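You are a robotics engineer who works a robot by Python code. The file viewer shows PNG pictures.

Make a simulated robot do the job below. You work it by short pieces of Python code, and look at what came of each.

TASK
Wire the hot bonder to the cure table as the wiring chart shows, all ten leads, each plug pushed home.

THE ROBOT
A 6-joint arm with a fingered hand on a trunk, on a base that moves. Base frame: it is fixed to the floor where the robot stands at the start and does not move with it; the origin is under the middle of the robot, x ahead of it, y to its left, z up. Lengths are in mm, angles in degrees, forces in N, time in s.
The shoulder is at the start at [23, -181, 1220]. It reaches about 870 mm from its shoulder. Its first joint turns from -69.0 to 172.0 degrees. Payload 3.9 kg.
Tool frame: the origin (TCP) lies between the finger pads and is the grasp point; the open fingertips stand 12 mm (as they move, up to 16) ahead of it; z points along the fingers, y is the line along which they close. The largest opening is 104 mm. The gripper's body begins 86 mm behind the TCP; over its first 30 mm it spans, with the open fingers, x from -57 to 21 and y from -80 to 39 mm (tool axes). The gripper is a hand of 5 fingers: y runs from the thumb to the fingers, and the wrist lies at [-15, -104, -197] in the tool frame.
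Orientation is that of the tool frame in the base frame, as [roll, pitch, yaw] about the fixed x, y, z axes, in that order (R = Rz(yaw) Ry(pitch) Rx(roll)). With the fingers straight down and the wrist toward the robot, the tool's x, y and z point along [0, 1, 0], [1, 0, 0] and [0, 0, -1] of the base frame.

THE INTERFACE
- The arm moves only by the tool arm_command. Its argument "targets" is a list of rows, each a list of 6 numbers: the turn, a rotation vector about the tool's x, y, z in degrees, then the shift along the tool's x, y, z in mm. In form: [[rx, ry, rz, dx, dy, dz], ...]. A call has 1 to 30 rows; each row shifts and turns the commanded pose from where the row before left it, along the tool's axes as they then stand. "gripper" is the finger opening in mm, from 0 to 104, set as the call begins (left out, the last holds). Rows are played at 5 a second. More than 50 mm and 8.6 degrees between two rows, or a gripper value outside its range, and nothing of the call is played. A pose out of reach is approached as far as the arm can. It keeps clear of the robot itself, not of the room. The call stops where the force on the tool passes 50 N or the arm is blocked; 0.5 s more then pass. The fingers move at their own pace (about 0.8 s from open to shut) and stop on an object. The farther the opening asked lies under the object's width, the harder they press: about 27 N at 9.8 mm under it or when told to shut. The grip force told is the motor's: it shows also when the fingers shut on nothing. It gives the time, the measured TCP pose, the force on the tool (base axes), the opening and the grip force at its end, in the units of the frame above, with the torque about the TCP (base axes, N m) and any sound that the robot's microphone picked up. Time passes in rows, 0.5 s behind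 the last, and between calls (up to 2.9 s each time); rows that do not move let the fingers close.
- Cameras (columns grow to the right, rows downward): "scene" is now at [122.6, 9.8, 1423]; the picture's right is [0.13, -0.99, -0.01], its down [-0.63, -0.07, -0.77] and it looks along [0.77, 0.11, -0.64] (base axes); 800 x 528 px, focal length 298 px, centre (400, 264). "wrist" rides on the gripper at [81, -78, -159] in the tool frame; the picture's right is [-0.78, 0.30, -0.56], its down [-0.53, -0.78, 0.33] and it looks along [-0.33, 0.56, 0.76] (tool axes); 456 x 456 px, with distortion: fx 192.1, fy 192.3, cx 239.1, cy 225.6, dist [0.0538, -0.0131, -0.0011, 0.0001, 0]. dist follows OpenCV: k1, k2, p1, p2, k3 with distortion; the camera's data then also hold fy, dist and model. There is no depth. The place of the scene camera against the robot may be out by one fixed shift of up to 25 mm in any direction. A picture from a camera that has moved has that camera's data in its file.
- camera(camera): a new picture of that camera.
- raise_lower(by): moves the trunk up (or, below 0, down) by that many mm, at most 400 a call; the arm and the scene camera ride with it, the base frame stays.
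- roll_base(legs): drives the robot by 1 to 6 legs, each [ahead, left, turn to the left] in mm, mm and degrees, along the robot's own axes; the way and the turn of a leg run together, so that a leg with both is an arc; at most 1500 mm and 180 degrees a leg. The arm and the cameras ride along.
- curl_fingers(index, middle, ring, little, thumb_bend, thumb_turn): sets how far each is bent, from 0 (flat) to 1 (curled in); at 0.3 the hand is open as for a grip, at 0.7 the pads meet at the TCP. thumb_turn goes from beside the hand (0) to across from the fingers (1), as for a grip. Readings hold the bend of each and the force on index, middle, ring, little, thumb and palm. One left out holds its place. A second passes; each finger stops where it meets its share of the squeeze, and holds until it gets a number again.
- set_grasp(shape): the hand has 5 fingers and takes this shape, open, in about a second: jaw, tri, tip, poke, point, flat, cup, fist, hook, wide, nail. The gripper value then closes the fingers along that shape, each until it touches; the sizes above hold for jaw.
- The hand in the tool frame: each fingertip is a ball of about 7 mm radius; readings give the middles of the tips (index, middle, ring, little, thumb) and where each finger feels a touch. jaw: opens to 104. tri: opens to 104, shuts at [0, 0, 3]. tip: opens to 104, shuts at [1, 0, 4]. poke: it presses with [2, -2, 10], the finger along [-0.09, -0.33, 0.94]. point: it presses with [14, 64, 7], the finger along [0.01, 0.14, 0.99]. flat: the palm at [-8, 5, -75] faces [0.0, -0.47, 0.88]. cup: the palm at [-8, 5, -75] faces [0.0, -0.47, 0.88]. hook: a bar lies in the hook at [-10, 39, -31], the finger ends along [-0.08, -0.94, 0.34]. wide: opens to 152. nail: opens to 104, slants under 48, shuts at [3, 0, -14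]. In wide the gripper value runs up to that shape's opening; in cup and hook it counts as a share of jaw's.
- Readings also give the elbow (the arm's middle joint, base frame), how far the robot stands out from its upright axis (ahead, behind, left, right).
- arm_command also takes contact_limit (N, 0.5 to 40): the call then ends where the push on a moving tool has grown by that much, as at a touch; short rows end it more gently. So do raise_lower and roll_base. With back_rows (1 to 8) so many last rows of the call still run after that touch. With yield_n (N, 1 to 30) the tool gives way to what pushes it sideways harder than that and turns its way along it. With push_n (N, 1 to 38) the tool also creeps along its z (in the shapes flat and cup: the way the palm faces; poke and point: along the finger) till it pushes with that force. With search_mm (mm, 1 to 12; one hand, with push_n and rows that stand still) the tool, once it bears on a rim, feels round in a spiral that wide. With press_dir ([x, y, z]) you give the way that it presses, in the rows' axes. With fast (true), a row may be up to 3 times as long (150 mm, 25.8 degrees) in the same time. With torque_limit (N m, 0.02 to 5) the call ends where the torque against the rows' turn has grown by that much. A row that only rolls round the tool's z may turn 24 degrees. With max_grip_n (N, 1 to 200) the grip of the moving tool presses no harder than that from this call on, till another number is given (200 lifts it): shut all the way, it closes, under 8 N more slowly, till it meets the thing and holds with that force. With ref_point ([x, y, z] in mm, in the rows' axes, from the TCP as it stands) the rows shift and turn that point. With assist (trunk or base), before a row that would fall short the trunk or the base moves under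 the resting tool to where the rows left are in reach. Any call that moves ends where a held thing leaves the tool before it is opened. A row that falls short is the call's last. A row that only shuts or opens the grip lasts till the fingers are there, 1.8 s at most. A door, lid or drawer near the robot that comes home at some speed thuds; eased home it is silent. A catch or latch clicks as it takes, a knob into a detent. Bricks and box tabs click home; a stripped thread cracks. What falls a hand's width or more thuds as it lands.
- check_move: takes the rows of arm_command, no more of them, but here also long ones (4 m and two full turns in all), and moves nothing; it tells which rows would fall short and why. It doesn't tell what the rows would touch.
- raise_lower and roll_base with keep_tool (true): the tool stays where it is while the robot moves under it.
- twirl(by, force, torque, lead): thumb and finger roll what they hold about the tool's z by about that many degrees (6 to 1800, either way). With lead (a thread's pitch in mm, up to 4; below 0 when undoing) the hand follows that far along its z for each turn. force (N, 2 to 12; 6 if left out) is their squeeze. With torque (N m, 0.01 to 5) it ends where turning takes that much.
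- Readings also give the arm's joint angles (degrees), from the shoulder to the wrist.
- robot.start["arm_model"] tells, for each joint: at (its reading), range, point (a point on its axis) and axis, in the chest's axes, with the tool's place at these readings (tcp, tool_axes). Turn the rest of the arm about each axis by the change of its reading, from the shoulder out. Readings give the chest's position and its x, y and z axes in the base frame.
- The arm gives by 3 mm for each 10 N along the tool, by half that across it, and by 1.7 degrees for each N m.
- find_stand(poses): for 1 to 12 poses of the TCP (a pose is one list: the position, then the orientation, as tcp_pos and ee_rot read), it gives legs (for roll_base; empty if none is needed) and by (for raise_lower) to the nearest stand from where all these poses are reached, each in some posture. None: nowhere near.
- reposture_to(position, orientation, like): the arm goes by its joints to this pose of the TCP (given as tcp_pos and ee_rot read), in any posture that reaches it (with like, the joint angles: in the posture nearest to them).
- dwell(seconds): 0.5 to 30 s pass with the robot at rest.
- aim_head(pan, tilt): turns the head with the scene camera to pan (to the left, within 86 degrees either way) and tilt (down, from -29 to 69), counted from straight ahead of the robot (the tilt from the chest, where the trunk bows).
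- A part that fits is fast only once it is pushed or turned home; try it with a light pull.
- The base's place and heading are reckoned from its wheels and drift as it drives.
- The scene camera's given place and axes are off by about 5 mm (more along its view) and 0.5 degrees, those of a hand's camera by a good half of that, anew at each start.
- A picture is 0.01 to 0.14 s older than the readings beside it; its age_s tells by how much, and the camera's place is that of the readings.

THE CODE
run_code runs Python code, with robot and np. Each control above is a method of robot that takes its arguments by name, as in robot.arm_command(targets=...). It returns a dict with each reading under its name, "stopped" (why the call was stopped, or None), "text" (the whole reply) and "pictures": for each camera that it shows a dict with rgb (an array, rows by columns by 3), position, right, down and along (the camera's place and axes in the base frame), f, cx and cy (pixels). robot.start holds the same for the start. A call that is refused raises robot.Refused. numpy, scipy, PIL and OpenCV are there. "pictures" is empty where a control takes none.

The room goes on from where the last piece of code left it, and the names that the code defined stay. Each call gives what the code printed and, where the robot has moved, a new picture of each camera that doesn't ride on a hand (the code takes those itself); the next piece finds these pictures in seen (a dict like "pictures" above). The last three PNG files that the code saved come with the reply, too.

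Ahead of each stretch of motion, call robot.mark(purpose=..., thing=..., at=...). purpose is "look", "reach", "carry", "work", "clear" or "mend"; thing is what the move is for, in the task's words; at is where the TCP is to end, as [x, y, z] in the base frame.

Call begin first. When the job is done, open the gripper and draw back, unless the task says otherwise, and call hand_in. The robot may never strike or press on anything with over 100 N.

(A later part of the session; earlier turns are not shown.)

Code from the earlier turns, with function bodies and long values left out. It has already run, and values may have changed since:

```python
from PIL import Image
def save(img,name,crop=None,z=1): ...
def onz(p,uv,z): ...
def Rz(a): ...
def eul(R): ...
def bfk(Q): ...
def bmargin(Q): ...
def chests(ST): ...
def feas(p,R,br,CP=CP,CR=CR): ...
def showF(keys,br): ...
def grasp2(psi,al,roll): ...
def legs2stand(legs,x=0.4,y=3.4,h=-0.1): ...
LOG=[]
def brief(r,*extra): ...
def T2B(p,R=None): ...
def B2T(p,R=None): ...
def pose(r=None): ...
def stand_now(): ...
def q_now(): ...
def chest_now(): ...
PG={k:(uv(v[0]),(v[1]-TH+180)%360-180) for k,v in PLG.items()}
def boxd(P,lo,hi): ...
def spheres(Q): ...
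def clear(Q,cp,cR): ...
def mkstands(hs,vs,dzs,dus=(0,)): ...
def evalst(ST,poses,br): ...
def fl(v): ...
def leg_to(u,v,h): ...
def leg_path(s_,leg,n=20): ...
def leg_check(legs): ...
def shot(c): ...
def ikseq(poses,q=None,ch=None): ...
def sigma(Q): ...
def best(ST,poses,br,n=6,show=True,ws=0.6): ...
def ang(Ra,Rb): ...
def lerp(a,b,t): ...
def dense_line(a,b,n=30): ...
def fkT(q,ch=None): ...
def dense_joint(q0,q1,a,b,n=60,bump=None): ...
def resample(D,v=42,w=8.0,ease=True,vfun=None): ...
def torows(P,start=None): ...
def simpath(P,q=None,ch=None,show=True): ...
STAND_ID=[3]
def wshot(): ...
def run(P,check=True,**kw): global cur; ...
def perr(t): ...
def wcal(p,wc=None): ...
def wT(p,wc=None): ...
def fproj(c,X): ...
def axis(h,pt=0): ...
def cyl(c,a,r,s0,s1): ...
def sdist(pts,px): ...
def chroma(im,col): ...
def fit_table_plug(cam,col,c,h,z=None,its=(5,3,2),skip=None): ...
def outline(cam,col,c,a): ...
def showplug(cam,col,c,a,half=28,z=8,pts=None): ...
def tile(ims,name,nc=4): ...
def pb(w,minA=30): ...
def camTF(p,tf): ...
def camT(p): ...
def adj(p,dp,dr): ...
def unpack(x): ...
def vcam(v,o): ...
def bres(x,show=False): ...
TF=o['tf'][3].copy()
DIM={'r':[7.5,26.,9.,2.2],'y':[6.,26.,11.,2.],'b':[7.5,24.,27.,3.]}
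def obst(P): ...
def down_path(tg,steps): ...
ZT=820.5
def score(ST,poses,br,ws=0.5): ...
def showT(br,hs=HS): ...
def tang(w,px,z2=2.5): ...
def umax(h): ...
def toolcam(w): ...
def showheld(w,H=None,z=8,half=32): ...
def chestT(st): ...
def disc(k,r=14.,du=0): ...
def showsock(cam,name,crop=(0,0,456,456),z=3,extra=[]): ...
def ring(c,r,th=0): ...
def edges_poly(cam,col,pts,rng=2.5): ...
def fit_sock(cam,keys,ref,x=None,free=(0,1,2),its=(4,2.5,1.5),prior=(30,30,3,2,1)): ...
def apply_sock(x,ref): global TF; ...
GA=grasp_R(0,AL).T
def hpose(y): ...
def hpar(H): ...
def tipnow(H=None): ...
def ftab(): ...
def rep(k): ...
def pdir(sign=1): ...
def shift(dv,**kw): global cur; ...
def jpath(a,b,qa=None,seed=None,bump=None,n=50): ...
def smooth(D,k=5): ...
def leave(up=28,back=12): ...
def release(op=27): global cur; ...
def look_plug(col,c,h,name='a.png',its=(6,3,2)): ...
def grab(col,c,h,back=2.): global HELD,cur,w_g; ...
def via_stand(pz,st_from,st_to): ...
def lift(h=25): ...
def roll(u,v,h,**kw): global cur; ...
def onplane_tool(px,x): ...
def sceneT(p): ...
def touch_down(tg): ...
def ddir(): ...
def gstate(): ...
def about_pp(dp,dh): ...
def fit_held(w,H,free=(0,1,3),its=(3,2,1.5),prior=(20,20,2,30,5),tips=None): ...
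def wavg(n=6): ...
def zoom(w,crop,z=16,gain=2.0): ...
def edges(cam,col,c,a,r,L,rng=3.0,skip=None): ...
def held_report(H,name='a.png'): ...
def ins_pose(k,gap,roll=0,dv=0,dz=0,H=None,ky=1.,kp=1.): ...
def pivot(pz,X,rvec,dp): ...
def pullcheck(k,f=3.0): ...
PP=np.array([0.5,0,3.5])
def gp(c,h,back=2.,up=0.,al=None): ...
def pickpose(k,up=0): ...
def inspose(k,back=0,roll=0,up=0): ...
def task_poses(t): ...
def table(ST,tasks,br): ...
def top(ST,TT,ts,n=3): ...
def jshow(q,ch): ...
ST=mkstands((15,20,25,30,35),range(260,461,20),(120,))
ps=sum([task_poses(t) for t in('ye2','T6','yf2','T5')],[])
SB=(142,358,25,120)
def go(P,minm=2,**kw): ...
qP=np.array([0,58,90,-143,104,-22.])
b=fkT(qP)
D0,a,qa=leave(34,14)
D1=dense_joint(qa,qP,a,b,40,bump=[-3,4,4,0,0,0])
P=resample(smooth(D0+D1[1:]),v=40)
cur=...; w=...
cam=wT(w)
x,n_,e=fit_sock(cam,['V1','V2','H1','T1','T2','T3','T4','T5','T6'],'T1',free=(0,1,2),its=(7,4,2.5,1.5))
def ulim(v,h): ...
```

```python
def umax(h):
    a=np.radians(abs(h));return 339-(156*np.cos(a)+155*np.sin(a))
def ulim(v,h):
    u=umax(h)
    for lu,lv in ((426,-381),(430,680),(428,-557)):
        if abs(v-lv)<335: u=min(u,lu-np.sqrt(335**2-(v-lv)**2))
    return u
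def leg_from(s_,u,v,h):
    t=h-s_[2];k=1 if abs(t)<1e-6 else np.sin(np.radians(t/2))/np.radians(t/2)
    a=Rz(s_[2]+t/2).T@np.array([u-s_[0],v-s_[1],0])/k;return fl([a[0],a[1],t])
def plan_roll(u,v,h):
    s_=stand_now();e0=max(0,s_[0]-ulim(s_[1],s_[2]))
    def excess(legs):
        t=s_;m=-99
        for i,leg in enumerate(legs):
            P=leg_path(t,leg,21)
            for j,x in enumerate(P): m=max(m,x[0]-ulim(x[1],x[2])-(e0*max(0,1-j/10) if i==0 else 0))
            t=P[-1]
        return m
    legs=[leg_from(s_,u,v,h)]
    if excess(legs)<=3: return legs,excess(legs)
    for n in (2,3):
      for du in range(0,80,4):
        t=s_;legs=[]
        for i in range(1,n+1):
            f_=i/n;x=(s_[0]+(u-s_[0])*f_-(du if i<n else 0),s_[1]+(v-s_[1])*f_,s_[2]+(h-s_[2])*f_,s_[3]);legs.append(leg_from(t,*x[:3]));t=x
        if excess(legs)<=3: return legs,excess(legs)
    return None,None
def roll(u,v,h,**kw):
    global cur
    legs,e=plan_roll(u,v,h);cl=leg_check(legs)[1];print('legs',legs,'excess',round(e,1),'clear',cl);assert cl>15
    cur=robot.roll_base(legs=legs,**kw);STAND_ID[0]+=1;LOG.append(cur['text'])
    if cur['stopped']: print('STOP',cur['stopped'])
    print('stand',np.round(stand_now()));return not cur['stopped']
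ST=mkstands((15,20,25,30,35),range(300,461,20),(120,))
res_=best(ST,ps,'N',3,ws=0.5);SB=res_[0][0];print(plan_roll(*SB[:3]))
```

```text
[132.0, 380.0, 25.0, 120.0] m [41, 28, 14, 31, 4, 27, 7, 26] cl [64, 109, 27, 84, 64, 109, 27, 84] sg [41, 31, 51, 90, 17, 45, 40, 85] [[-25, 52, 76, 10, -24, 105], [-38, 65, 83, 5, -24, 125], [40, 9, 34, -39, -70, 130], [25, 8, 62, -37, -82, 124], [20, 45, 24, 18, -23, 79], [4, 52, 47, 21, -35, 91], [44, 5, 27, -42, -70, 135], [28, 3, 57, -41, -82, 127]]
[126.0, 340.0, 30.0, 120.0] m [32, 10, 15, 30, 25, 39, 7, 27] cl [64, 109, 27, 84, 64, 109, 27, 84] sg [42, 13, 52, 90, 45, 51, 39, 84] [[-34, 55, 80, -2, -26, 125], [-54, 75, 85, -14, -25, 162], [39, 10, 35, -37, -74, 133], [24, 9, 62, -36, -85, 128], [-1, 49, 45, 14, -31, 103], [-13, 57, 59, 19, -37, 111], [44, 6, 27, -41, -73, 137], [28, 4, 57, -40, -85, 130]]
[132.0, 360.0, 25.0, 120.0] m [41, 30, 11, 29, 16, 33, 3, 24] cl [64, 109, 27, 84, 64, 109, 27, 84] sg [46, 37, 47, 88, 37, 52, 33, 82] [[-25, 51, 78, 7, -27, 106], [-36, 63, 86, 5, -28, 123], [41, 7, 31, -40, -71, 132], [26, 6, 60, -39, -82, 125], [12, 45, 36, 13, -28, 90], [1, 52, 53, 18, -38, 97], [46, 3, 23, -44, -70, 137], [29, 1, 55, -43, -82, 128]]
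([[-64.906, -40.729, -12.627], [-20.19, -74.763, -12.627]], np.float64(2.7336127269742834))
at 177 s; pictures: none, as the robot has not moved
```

```python
for dz in (120,85,50,15):
    ST=mkstands((15,20,25,30,35),range(240,461,20),(dz,));best(ST,ps,'N',1,ws=0.5)
ps2=sum([task_poses(t) for t in('yf1','K','ye1','H')],[])
for dz in (120,85,50,15):
    ST=mkstands((15,25,35),range(-60,261,40),(dz,));best(ST,ps2,'N',1,ws=0.5)
```

```text
[132.0, 380.0, 25.0, 120.0] m [41, 28, 14, 31, 4, 27, 7, 26] cl [64, 109, 27, 84, 64, 109, 27, 84] sg [41, 31, 51, 90, 17, 45, 40, 85] [[-25, 52, 76, 10, -24, 105], [-38, 65, 83, 5, -24, 125], [40, 9, 34, -39, -70, 130], [25, 8, 62, -37, -82, 124], [20, 45, 24, 18, -23, 79], [4, 52, 47, 21, -35, 91], [44, 5, 27, -42, -70, 135], [28, 3, 57, -41, -82, 127]]
[139.0, 360.0, 20.0, 85.0] m [44, 33, 19, 23, 29, 41, 13, 19] cl [64, 109, 27, 84, 64, 109, 27, 84] sg [55, 33, 60, 94, 55, 61, 50, 88] [[-22, 53, 86, 13, -34, 99], [-33, 67, 94, 12, -33, 116], [42, 2, 39, -43, -75, 126], [28, 0, 64, -43, -85, 120], [11, 46, 49, 13, -38, 89], [5, 51, 61, 18, -45, 93], [45, -1, 33, -46, -75, 131], [31, -4, 60, -47, -85, 122]]
[148.0, 360.0, 15.0, 50.0] m [49, 39, 20, 18, 38, 48, 16, 13] cl [64, 109, 27, 84, 64, 109, 27, 84] sg [61, 31, 70, 98, 67, 69, 61, 93] [[-17, 53, 94, 17, -41, 92], [-27, 67, 100, 18, -39, 107], [43, -3, 45, -45, -79, 121], [31, -5, 68, -47, -87, 114], [14, 45, 58, 13, -46, 86], [11, 50, 68, 17, -52, 88], [46, -7, 40, -49, -80, 125], [33, -10, 64, -51, -87, 117]]
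[148.0, 300.0, 15.0, 15.0] m [38, 32, 14, 11, 56, 51, 11, 7] cl [64, 109, 27, 84, 64, 109, 27, 84] sg [59, 20, 70, 97, 83, 70, 58, 89] [[-16, 52, 106, 13, -53, 95], [-24, 69, 112, 17, -51, 111], [47, -9, 46, -49, -85, 121], [35, -12, 67, -53, -91, 113], [9, 45, 77, 10, -59, 94], [7, 50, 84, 15, -64, 95], [51, -12, 38, -52, -85, 127], [38, -16, 61, -57, -91, 118]]
[122.0, 20.0, 35.0, 120.0] m [51, 43, 31, 34, 42, 45, 30, 29] cl [64, 108, 46, 104, 64, 109, 46, 104] sg [93, 93, 67, 83, 87, 94, 70, 92] [[3, 30, 71, -13, -64, 120], [0, 35, 81, -8, -72, 118], [20, 33, 51, -13, -70, 126], [3, 37, 75, -7, -81, 131], [-5, 19, 89, -18, -57, 98], [-6, 22, 98, -14, -65, 96], [26, 25, 50, -22, -75, 128], [11, 26, 73, -18, -86, 129]]
[132.0, 60.0, 25.0, 85.0] m [49, 42, 31, 34, 38, 40, 32, 29] cl [64, 108, 46, 104, 64, 100, 46, 104] sg [95, 97, 70, 90, 91, 95, 75, 97] [[10, 26, 74, -15, -65, 107], [10, 29, 82, -11, -73, 105], [29, 28, 51, -19, -70, 117], [13, 31, 74, -13, -81, 119], [0, 15, 94, -15, -60, 84], [1, 17, 102, -12, -68, 82], [32, 19, 52, -27, -75, 120], [18, 20, 74, -24, -86, 119]]
[148.0, 100.0, 15.0, 50.0] m [44, 41, 31, 34, 33, 35, 34, 30] cl [64, 98, 46, 104, 59, 77, 46, 95] sg [97, 101, 73, 95, 94, 94, 80, 101] [[17, 21, 76, -16, -66, 95], [18, 23, 83, -13, -74, 93], [37, 22, 51, -23, -70, 108], [22, 25, 74, -17, -81, 108], [5, 10, 98, -12, -64, 70], [7, 12, 105, -10, -72, 68], [37, 13, 54, -31, -75, 111], [25, 14, 76, -28, -85, 108]]
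[148.0, 180.0, 15.0, 15.0] m [48, 41, 30, 35, 39, 33, 38, 28] cl [64, 98, 46, 104, 57, 81, 46, 85] sg [97, 88, 68, 83, 89, 75, 83, 94] [[16, 34, 79, -2, -67, 93], [16, 37, 85, 1, -74, 93], [39, 31, 50, -14, -69, 102], [22, 37, 75, -5, -80, 105], [1, 29, 105, 4, -66, 76], [2, 33, 111, 7, -73, 77], [37, 23, 59, -21, -77, 105], [24, 27, 80, -16, -87, 105]]
at 177 s; pictures: none, as the robot has not moved
```

```python
SB=(142,360,17,70)
ok=roll(*SB[:3])
if ok:
    st=stand_now();ch2=chestT((st[0],st[1],st[2],70))
    def prepose(c,h,up=40,side=9):
        t=gp(c,h,up=up);return (t[0]+side*axis(h+90),t[1])
    t=prepose(*PG['ye2']);m,qN=feas(*t,'N',ch2[0][None],ch2[1][None]);qN=qN[0];tN=fkT(qN);print(m,qN.round(),jshow(qN,chest_now()),jshow(q_now(),chest_now()))
    qq=np.linspace(q_now(),qN,15);X=bfk(qq)[0]@chest_now()[1].T+chest_now()[0];print('path clear',clear(qq,*chest_now()).min().round(),X[::2].round().tolist())
```

```text
legs [[-72.527, -48.448, -16.627], [-4.83, -91.204, -16.627]] excess 2.5 clear 126
stand [141. 361.  16. 119.]
[42.87] [-23.  60.  97.  17. -40. 101.] (array([688., -59., 928.]), 'hd', 45, 'tilt', 26, 'cl', array([158.]), 'sg', array([49.])) (array([594., -41., 921.]), 'hd', -52, 'tilt', 22, 'cl', array([169.]), 'sg', array([64.]))
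path clear 158.0 [[594.0, -41.0, 921.0], [623.0, 55.0, 919.0], [652.0, 127.0, 959.0], [686.0, 152.0, 1015.0], [722.0, 126.0, 1054.0], [746.0, 65.0, 1053.0], [739.0, -6.0, 1005.0], [688.0, -59.0, 928.0]]
at 182 s; pictures: scene
```

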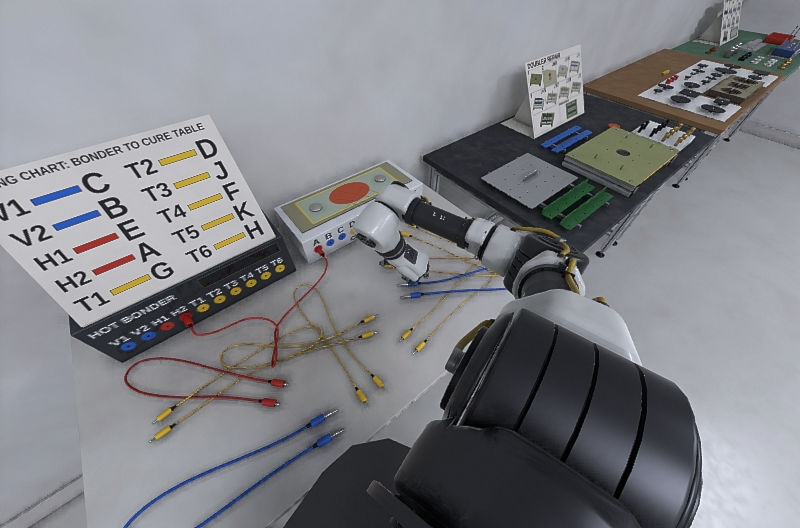

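```python
def q7(q): return fl([q[0],q[1],0,q[2],q[3],q[4],q[5]])
def repost(t,q):
    global cur
    p,R=T2B(*t);cur=robot.reposture_to(position=fl(p),orientation=eul(R),like=q7(q));LOG.append(cur['text']);brief(cur,'joint angles')
w=wshot();w_pile=w;cam=wT(w)
try:
    repost(tN,qN)
    w=wshot();cam=wT(w);x,n_,e=fit_sock(cam,'BCDEFGHJK','F',free=(0,1,2),its=(8,4,2.5,1.5));print(x,n_,e)
    showsock(cam,'a.png',z=3);save(w_pile['rgb'],'b.png',None,3)
except robot.Refused as ex_: print(ex_)
```

```text
{'t': 189.8, 'stopped': None, 'tcp_pos': [681.1, 94.6, 927.5], 'ee_rot': [179.5, -25.7, 58.9], 'wrist_force': [-0.5, -0.6, -0.1], 'width': 95.4, 'gripper_force': 0.1, 'joint angles': [-23.8, 60.6, 0.0, 97.7, 16.1, -40.5, 101.7]}
[-5.13 -6.11 -0.43  0.    0.  ] {'B': 60, 'C': 54, 'D': 49, 'E': 45, 'F': 42, 'G': 40, 'H': 38, 'J': 37, 'K': 36} 0.13498433982663016
at 191 s; pictures: scene, a.png, b.png
```

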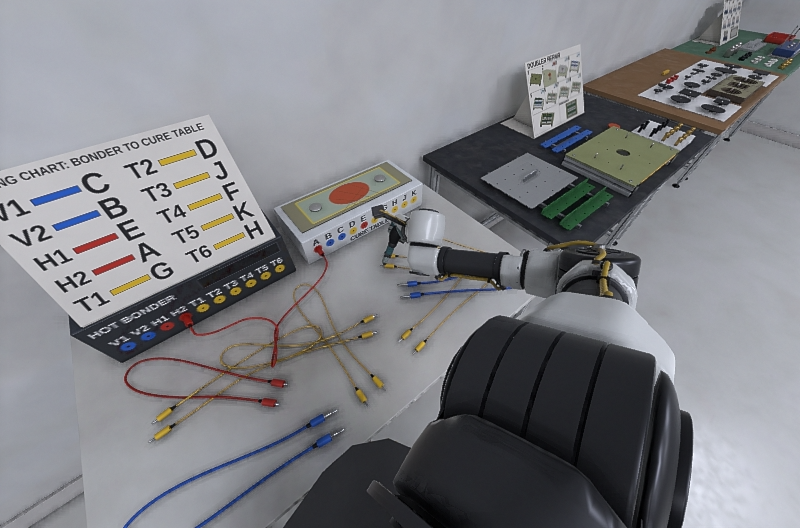

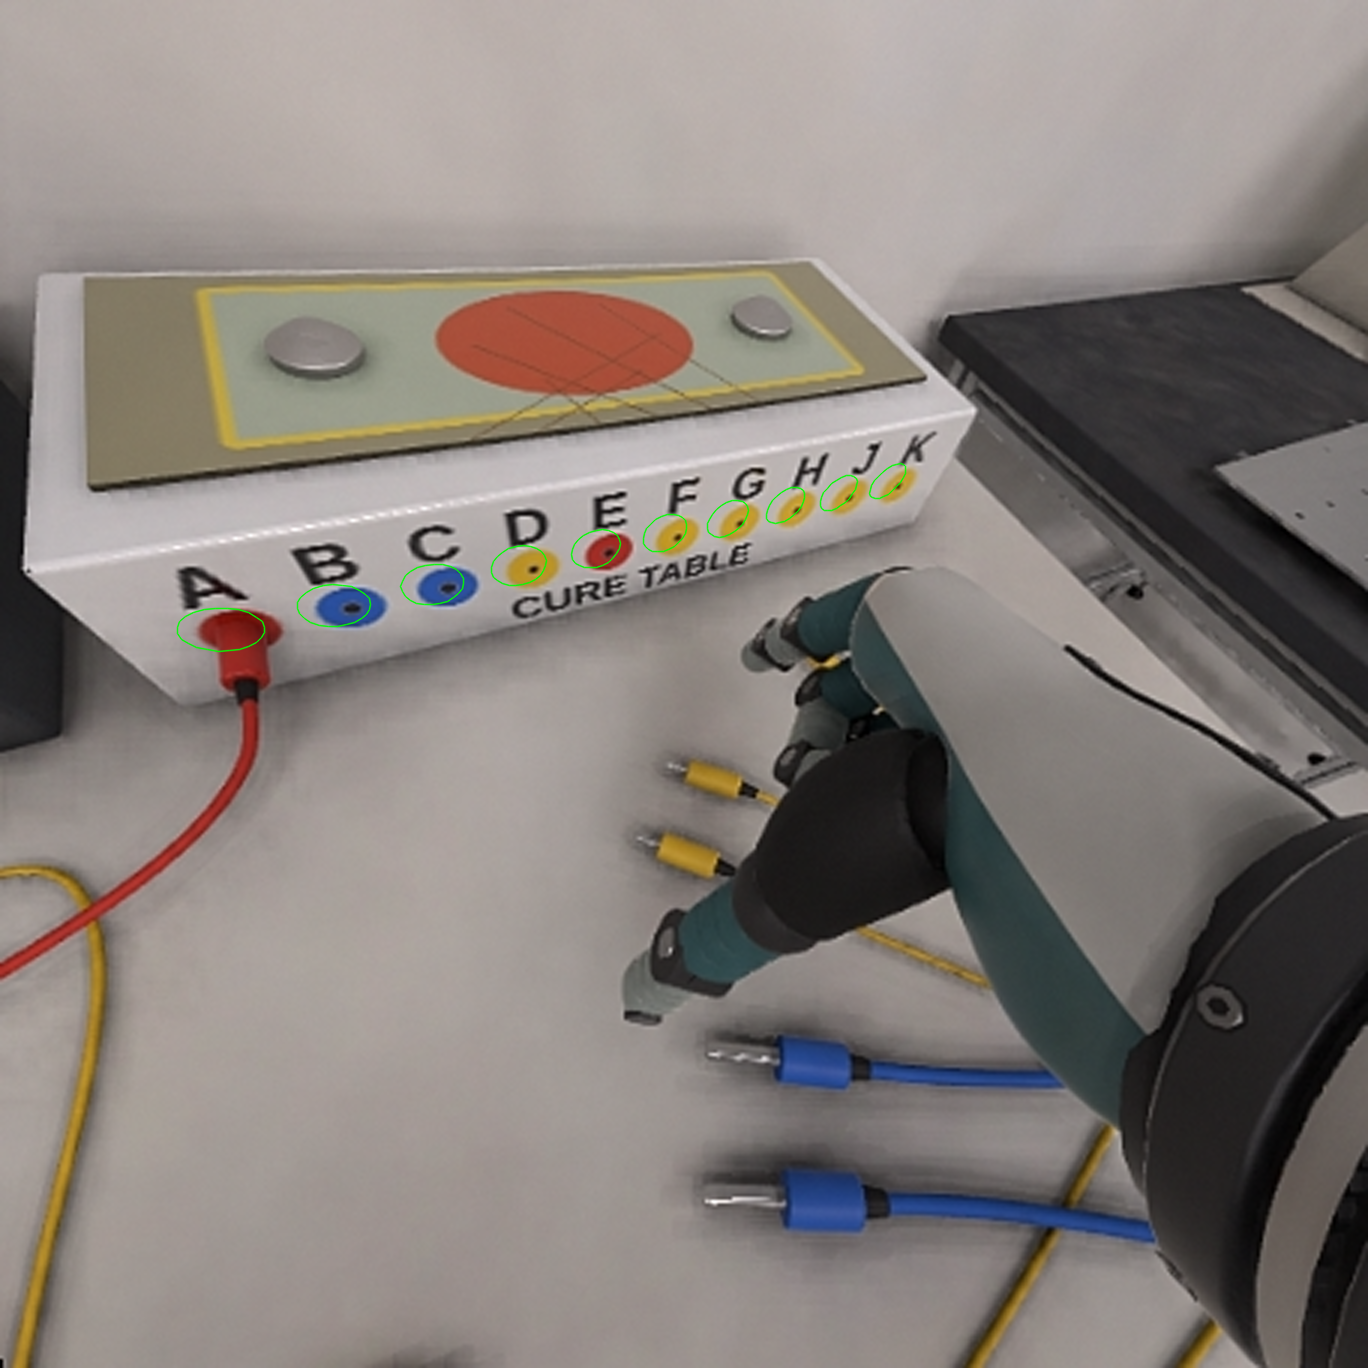

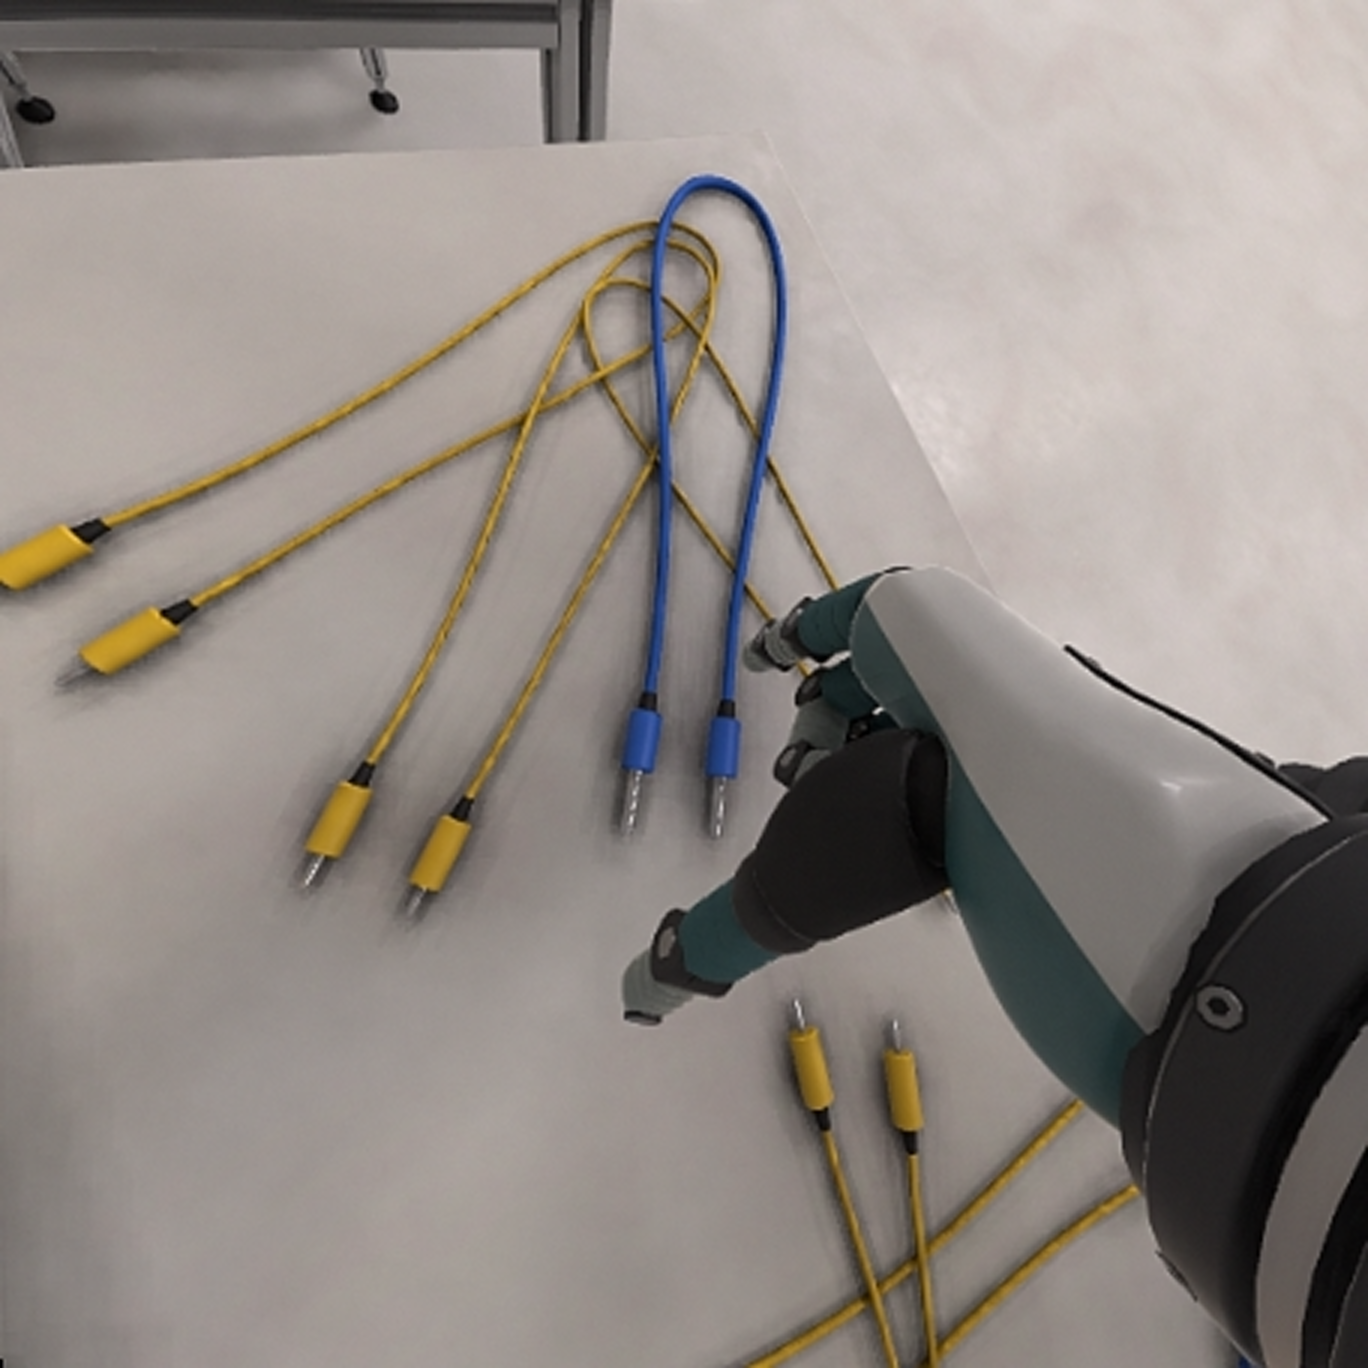

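```python
apply_sock(x,'F');cam=wT(w)
for k,px in (('ye2',(229,285)),('ye1',(238,260))):
    c,h,e,fr=fit_table_plug(cam,'y',onz(cam,px,ZT+6.3),46);print(k,c,h,e,fr);PG[k]=(c,h)
cur=robot.raise_lower(by=-50);LOG.append(cur['text']);brief(cur,'joint angles','chest position','chest axes');print(stand_now(),chest_now()[0],chestT(stand_now())[0])
c,h=look_plug('y',*PG['ye2'])
```

```text
ye2 [696.65 -57.93 826.8 ] 43.3095233603596 0.4803974769488093 0.75
ye1 [726.57 -87.18 826.8 ] 46.25465216019626 0.5359382818822667 0.7397260273972602
{'t': 193.8, 'stopped': None, 'tcp_pos': [681.0, 93.8, 878.7], 'ee_rot': [179.4, -25.7, 59.1], 'wrist_force': [0.4, 0.0, -1.0], 'width': 95.4, 'gripper_force': 0.0, 'joint angles': [-25.1, 62.2, 0.0, 98.2, 15.4, -39.6, 104.2], 'chest position': [32.9, 355.7, 1290.4], 'chest axes': [[0.8715, 0.4902, -0.0115], [-0.4902, 0.8716, 0.0041], [0.0121, 0.0021, 0.9999]]}
(np.float64(142.52597686279861), np.float64(362.1164952026715), np.float64(16.682949813277364), 70.0) [ 120.13  347.38 1290.4 ] [ 119.36  348.39 1290.4 ]
plug [697.1 -57.8 826.8] 43.7 res 0.45 frac 0.75
at 195 s; pictures: scene, a.png
```

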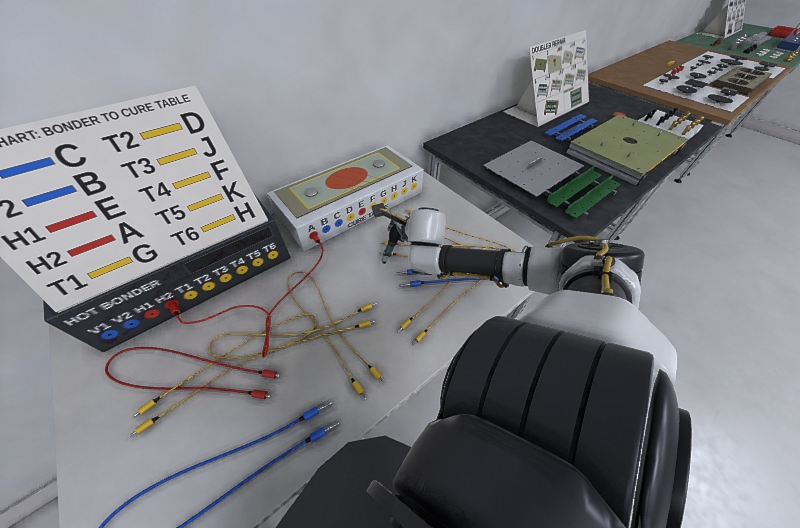

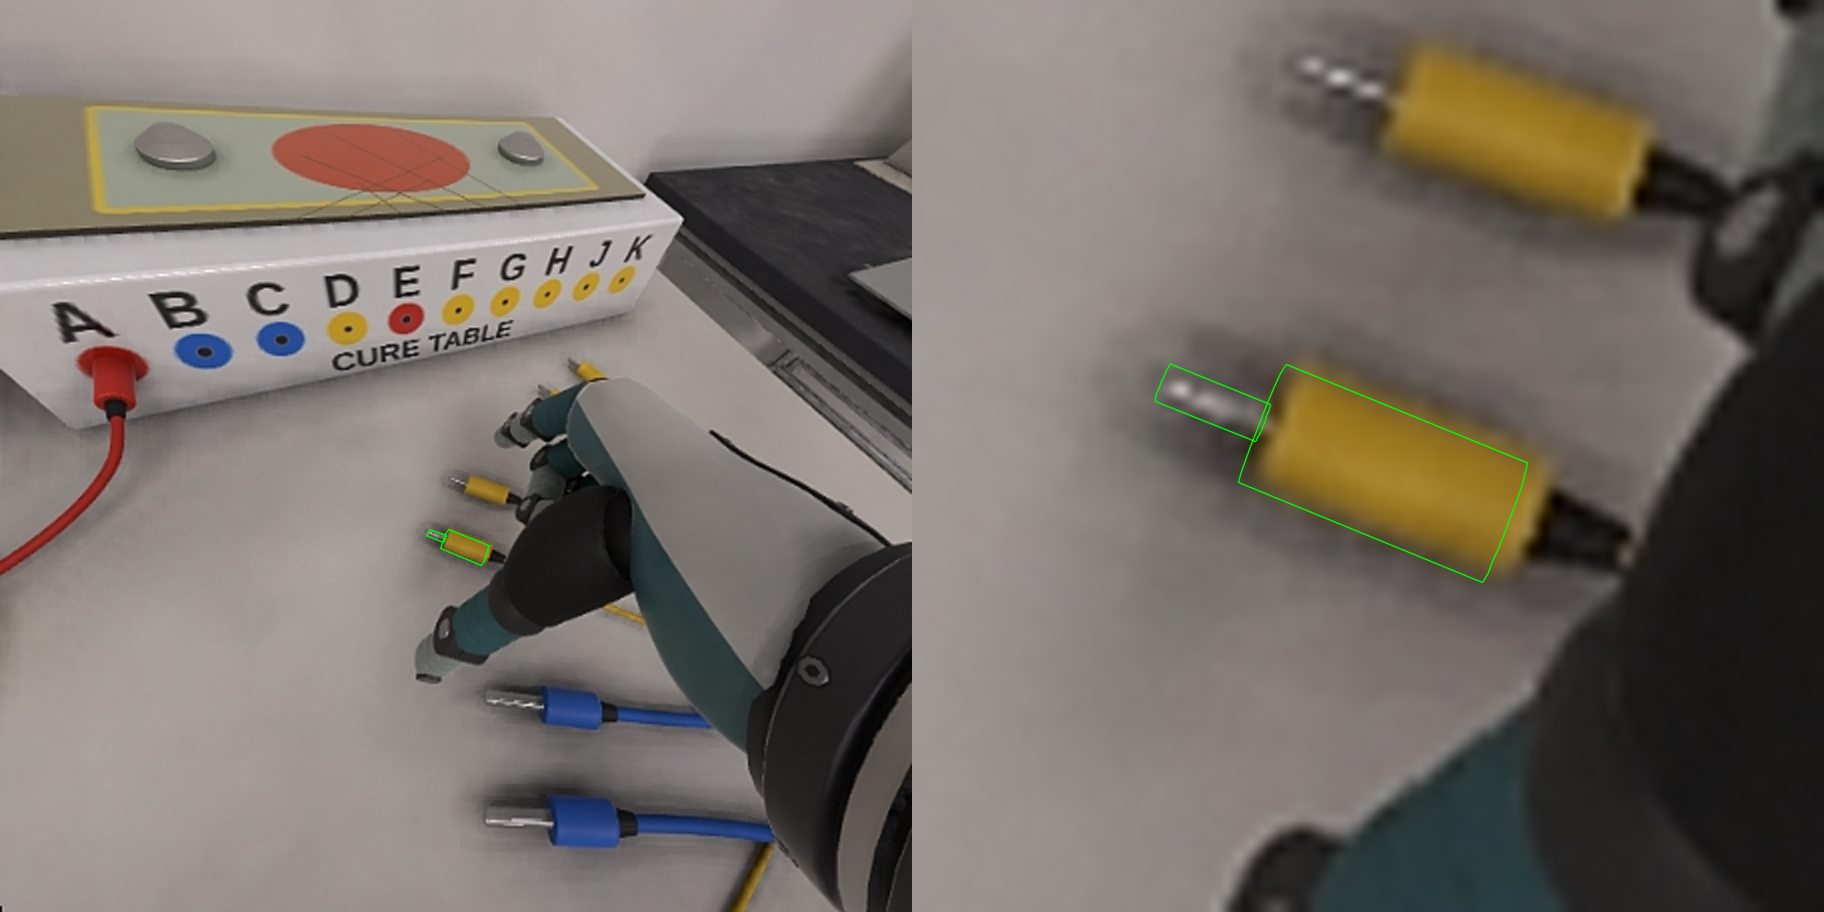

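```python
import inspect
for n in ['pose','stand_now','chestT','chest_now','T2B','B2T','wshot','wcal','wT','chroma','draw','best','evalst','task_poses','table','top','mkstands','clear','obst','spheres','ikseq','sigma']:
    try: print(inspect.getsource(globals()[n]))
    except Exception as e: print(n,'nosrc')
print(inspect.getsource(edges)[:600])
w=wshot();cam=wT(w);save(w['rgb'],'a.png',z=2)
Image.fromarray(showplug(cam,'y',c,axis(h),38,12)).save('b.png');print(c,h,pose(),cur['text'])
```

```text
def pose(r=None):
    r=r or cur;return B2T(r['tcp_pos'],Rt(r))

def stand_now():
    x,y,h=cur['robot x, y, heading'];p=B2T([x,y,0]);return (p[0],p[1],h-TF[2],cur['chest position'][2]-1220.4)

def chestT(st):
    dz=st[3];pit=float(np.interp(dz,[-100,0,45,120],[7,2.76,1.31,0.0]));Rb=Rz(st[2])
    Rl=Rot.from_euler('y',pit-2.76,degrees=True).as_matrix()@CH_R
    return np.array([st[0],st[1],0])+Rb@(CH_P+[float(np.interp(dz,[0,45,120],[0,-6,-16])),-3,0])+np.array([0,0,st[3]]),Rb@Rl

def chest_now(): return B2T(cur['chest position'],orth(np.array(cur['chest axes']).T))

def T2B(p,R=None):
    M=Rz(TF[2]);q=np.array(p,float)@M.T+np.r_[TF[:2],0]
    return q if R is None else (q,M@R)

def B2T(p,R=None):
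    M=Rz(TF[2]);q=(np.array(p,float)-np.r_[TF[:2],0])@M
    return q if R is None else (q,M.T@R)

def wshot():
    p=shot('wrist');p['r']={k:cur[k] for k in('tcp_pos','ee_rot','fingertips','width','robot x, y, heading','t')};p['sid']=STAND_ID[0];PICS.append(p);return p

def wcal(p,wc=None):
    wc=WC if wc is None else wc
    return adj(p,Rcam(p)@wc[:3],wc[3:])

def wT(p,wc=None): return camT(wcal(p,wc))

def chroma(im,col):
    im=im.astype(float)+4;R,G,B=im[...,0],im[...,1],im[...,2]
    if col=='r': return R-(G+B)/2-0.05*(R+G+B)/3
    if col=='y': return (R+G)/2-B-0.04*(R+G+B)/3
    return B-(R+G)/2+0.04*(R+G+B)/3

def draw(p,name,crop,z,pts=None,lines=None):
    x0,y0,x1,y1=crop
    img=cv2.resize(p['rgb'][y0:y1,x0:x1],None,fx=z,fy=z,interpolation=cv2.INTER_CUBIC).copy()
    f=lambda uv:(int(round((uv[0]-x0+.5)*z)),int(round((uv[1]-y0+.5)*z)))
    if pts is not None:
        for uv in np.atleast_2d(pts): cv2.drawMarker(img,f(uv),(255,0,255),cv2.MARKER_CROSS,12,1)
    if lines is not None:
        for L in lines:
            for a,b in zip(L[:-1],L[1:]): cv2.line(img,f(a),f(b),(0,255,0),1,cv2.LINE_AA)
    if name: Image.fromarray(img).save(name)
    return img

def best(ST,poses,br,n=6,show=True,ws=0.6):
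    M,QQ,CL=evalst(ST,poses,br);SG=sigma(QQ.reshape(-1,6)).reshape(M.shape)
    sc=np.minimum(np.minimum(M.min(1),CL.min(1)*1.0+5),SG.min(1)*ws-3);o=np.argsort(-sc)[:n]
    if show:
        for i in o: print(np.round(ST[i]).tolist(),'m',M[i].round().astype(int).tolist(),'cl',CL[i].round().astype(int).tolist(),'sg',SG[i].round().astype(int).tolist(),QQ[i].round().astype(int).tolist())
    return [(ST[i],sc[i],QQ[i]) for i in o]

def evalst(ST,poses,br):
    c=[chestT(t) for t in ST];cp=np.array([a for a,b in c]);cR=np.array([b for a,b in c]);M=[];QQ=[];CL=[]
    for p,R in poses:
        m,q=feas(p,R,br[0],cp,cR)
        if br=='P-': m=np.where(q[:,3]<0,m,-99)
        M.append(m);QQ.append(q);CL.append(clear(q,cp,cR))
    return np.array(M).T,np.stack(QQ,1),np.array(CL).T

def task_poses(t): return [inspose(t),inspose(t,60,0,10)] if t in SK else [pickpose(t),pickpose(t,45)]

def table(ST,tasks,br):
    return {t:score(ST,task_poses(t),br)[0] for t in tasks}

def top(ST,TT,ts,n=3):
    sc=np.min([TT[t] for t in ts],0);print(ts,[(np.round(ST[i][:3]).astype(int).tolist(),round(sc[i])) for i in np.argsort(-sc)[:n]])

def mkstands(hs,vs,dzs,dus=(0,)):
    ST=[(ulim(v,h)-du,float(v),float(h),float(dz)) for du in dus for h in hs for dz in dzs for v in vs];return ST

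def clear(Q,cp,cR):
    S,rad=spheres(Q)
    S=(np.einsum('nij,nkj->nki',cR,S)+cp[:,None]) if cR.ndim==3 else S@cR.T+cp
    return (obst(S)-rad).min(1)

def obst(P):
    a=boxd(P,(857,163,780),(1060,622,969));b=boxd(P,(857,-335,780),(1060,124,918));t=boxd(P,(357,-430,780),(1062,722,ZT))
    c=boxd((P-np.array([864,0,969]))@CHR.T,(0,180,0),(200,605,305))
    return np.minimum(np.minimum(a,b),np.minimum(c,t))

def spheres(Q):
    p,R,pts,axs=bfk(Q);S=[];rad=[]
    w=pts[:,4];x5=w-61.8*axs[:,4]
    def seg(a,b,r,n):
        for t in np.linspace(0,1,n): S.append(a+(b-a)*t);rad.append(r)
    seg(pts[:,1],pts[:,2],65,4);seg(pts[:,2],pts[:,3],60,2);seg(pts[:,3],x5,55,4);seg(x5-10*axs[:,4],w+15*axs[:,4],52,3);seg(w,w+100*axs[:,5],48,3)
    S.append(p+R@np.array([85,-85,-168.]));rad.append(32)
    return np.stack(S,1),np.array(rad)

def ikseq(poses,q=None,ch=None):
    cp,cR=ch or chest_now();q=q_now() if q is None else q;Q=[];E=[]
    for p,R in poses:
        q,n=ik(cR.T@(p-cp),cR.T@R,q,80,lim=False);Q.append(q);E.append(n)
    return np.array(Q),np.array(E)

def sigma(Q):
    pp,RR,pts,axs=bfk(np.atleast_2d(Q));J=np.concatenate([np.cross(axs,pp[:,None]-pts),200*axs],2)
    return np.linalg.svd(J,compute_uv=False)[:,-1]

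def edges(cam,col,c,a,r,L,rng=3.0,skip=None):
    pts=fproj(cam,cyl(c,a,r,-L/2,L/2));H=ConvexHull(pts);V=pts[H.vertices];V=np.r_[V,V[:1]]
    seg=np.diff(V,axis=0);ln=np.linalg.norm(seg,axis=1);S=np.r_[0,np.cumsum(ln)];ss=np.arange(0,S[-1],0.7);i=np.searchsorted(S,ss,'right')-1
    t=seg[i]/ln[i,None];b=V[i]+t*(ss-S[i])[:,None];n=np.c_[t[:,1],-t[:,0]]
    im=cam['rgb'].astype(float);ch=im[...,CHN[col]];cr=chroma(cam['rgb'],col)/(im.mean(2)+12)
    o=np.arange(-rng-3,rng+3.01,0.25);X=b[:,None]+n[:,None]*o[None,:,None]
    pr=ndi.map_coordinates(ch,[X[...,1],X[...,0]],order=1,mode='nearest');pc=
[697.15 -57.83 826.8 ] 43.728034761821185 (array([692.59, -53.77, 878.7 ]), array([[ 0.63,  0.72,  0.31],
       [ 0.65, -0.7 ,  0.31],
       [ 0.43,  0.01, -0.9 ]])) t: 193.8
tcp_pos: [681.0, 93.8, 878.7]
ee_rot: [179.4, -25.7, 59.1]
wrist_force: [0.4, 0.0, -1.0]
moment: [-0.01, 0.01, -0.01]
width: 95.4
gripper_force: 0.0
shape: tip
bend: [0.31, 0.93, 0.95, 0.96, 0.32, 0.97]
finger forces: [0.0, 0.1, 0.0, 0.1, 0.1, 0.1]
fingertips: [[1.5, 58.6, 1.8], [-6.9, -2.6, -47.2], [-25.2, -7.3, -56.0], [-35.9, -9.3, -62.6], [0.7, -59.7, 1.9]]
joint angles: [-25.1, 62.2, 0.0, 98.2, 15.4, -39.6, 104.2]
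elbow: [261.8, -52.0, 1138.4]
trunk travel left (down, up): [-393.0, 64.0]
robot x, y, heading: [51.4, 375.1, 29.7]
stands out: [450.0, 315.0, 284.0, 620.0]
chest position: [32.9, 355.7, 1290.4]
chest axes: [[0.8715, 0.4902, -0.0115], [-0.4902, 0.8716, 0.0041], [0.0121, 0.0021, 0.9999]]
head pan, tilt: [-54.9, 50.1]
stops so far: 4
at 197 s; pictures: a.png, b.png
```

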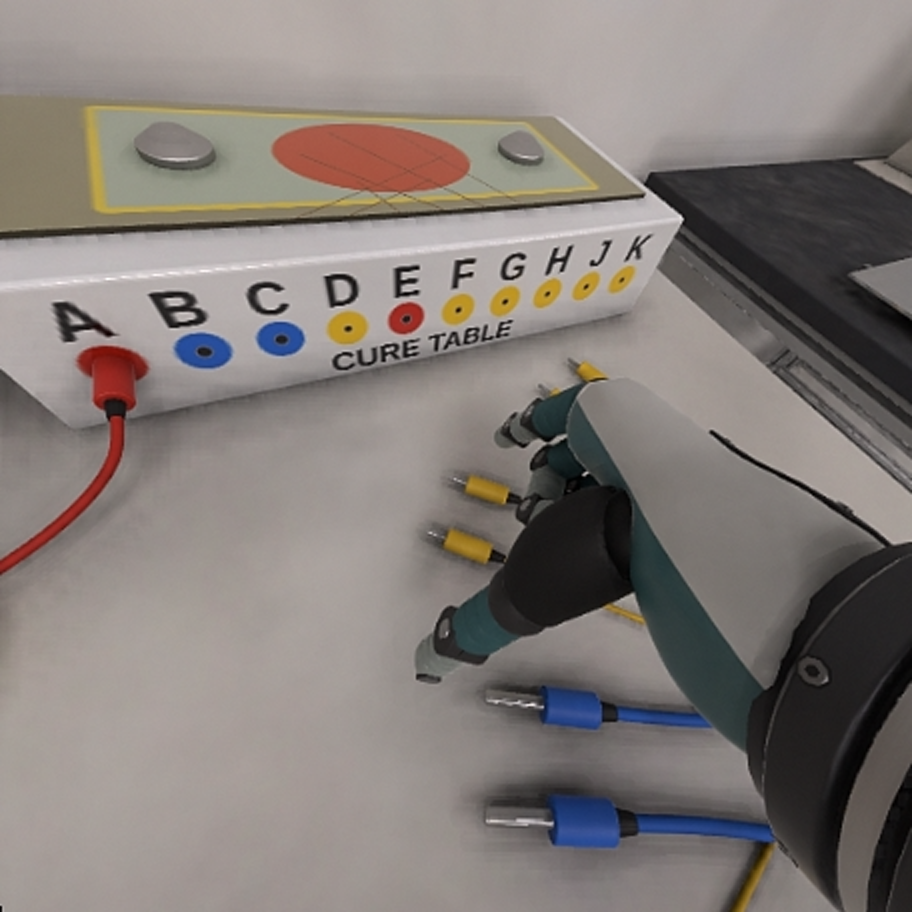

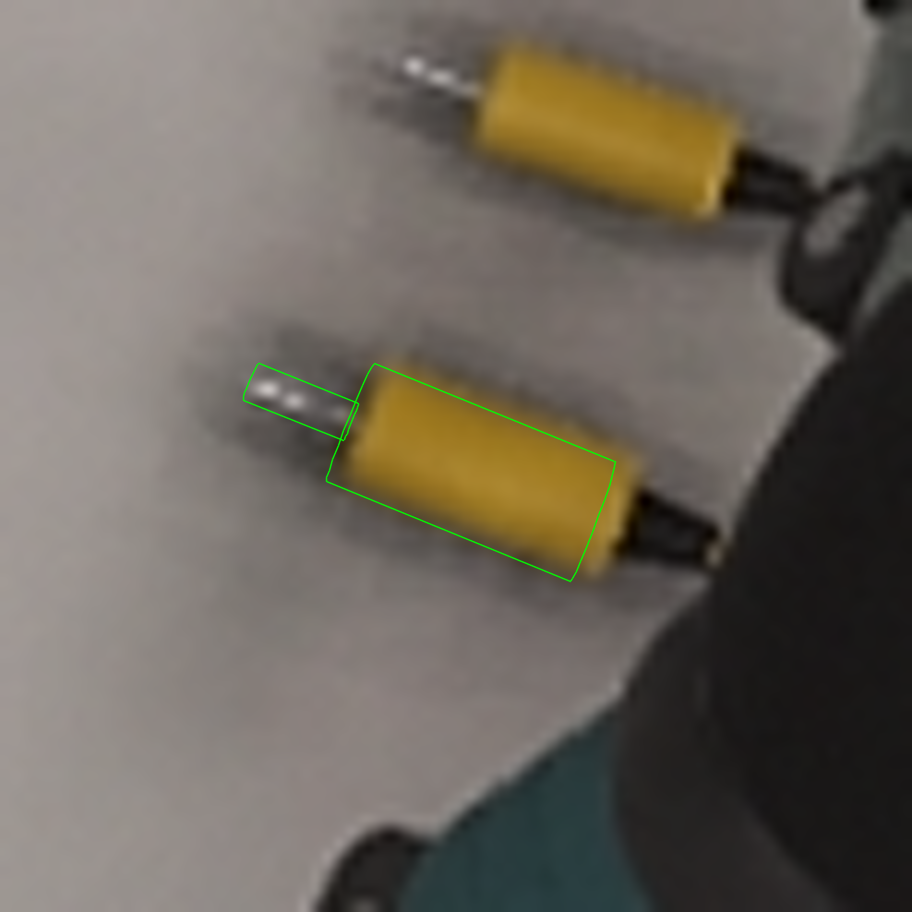

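```python
edges_old=edges
def edges_c(cam,col,c,a,r,L,rng=3.0,skip=None):
    e,nb=edges_poly(cam,col,fproj(cam,cyl(c,a,r,-L/2,L/2)),rng)
    if skip is not None and len(e): e=e[[not skip(x) for x in e]]
    return e,nb
def edges(cam,col,c,a,r,L,rng=3.0,skip=None):
    return (edges_c if col=='y' else edges_old)(cam,col,c,a,r,L,rng,skip)
c2,h2,e,fr=fit_table_plug(cam,'y',c,h);print(c2,h2,e,fr)
E,nb=edges(cam,'y',c2,axis(h2),*DIM['y'][:2],2)
c3,h3,e,fr=fit_table_plug(cam,'y',np.r_[PG['ye1'][0][:2],0],PG['ye1'][1]);print(c3,h3,e,fr)
tile([showplug(cam,'y',c2,axis(h2),24,14,E),showplug(cam,'y',c3,axis(h3),24,14)],'a.png',2)
```

```text
[696.67 -59.68 826.8 ] 45.35387517643525 0.17177612414079135 1.0
[726.42 -88.45 826.8 ] 47.448724624084946 0.21622752825152247 1.0
at 197 s; pictures: a.png
```

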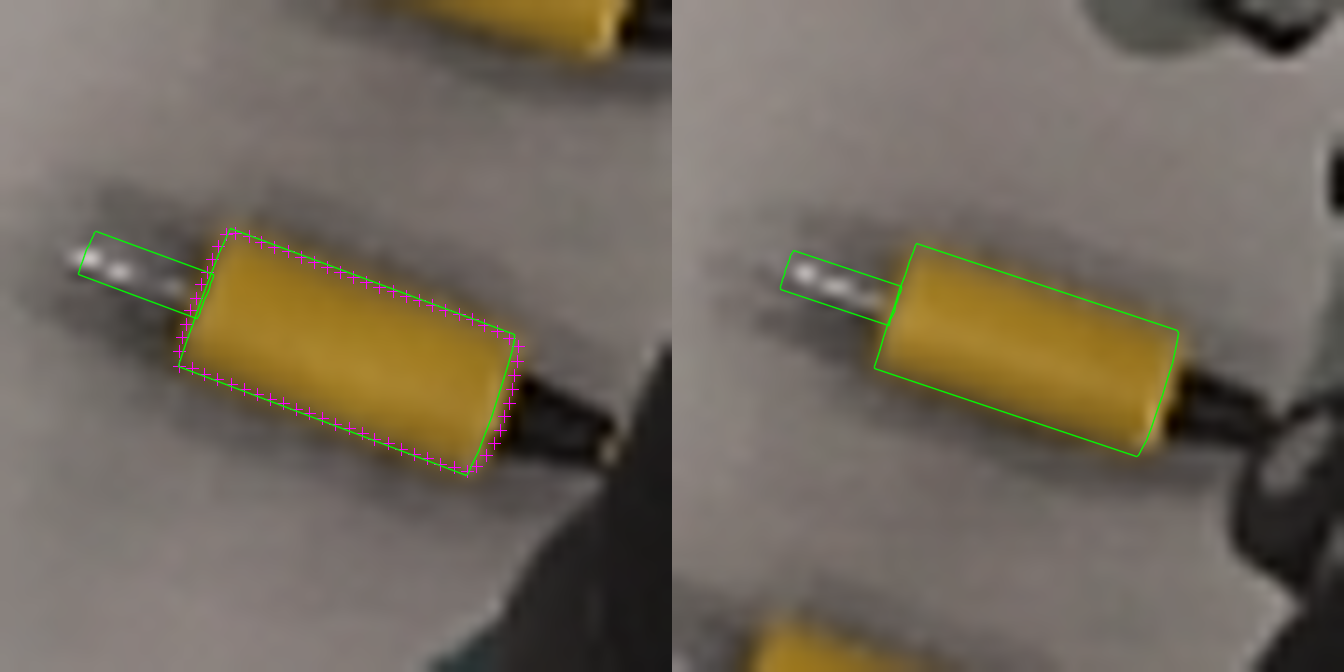

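```python
c,h=c2,h2;PG['ye1']=(c3,h3)+tuple(PG['ye1'][2:]) if isinstance(PG['ye1'],tuple) else [c3,h3]+list(PG['ye1'][2:])
def descend(tg,op=26,lim=3):
    a=pose();mid=(tg[0]+[0,0,15],tg[1])
    P=resample(dense_line(a,mid,10),v=9,ease=False)+down_path(tg,[9,4.5,2.5,1.2,0,-1,-2,-3,-4]);Q,inf=simpath(P,show=False)
    assert min(inf['margin'])>2 and inf['err']<1,inf
    run(P,contact_limit=lim,gripper=op);p,R=pose();print('down: err',perr(tg),'tips',(p+np.array(cur['fingertips'])[[0,4]]@R.T).round(1).tolist(),cur.get('touch'))
tg=gp(c,h,back=2.5);robot.mark(purpose='reach',thing='yellow lead plug',at=fl(T2B(tg[0])))
descend(tg);gstate()
w=wshot();tile([showplug(wT(w),'y',c,axis(h),32,12)],'a.png',1)
```

```text
STOP stopped in row 11: the force on the tool changed by as much as was asked; the commanded pose now lies on the row's line, as far along as the tool got
down: err (array([-0.2, -0. , -0.8]), array([ 0.3,  0.1, -0. ])) tips [[709.0, -76.2, 827.6], [679.8, -47.3, 829.1]] [None, None, None, None, [-5.2, -23.2, 11.3]]
t 200.5 z 831.9 w 27.0 grip 0.1 [0.0, 0.0, 0.0, 0.0, 2.0, 0.1] tips [-0.4, 20.5, 4.5] [0.1, -20.6, 3.3] touch [None, None, None, None, [-5.2, -23.2, 11.3]] F [0.4 0.3 1.3] stopped in row 11: the force on the tool changed by as much as was asked; the commanded pose now lies on the row's line, as far along as the tool got
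at 200 s; pictures: scene, a.png
```

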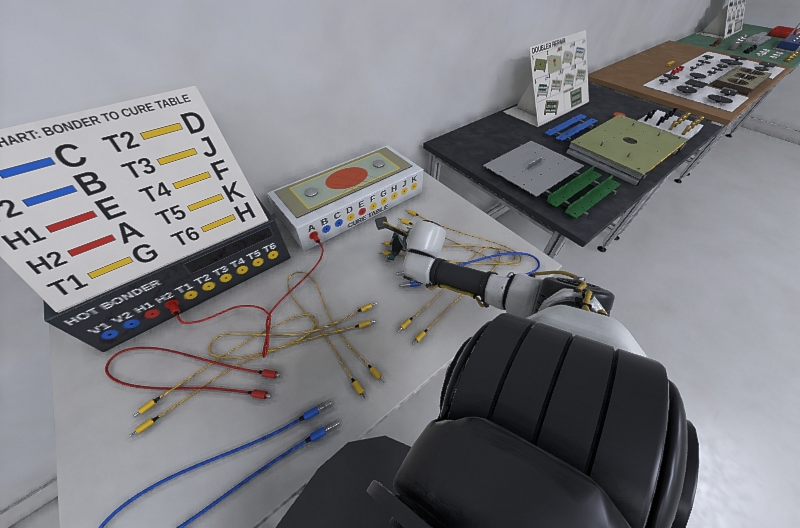

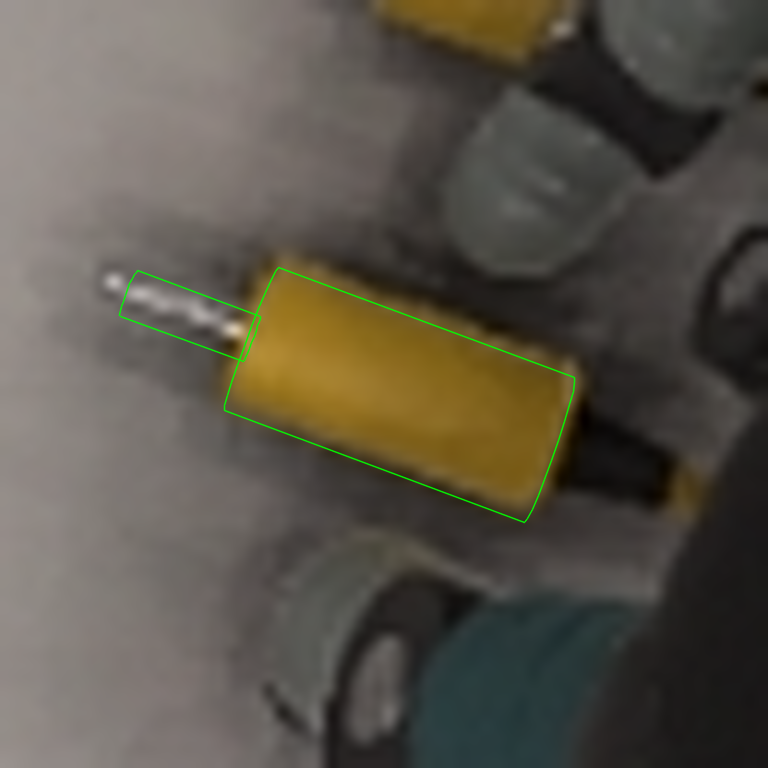

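```python
cur=robot.arm_command(targets=[[0]*6]*2,push_n=4,press_dir=ddir());LOG.append(cur['text']);gstate()
cur=robot.arm_command(targets=[[0]*6],gripper=0,push_n=4,press_dir=ddir());LOG.append(cur['text']);gstate()
p,R=pose();H=dict(col='y',c=R.T@(np.r_[c[:2],ZT-1+DIM['y'][0]]-p),a=R.T@axis(h));print(hpar(H).round(1));y=hpar(H);y[1]=0;H['c'],H['a']=hpose(y)
HELD,w=held_report(H);print(GA.round(2),(GA.T@PP).round(1))
```

```text
t 201.0 z 831.8 w 27.2 grip 0.0 [0.2, 0.0, 0.1, 0.0, 4.4, 0.1] tips [-0.4, 20.5, 4.5] [0.1, -20.6, 3.3] touch [None, None, None, None, [-5.1, -22.6, 11.5]] F [-0.2  0.4  2.3] None
t 201.7 z 831.9 w 14.3 grip 0.1 [0.2, 0.0, 0.0, 0.1, 4.5, 0.0] tips [0.4, 14.2, 4.4] [1.4, -16.2, 3.7] touch [None, None, None, None, [-5.3, -18.0, 11.9]] F [-1.5  0.9  4.5] None
[ 4.8 -0.5 -6.1  0.1 -0.4]
held [ 5.   0.1 -6.1 -0.3 -0.4] 0.16 | pitch free [  4.4   0.1  -6.1  -7.4 -15.8] 0.09 | contacts mid [ 1.9  0.  -3. ]
[[ 0.91  0.    0.42]
 [ 0.   -1.    0.  ]
 [ 0.42  0.   -0.91]] [ 1.9  0.  -3. ]
at 202 s; pictures: scene, a.png
```

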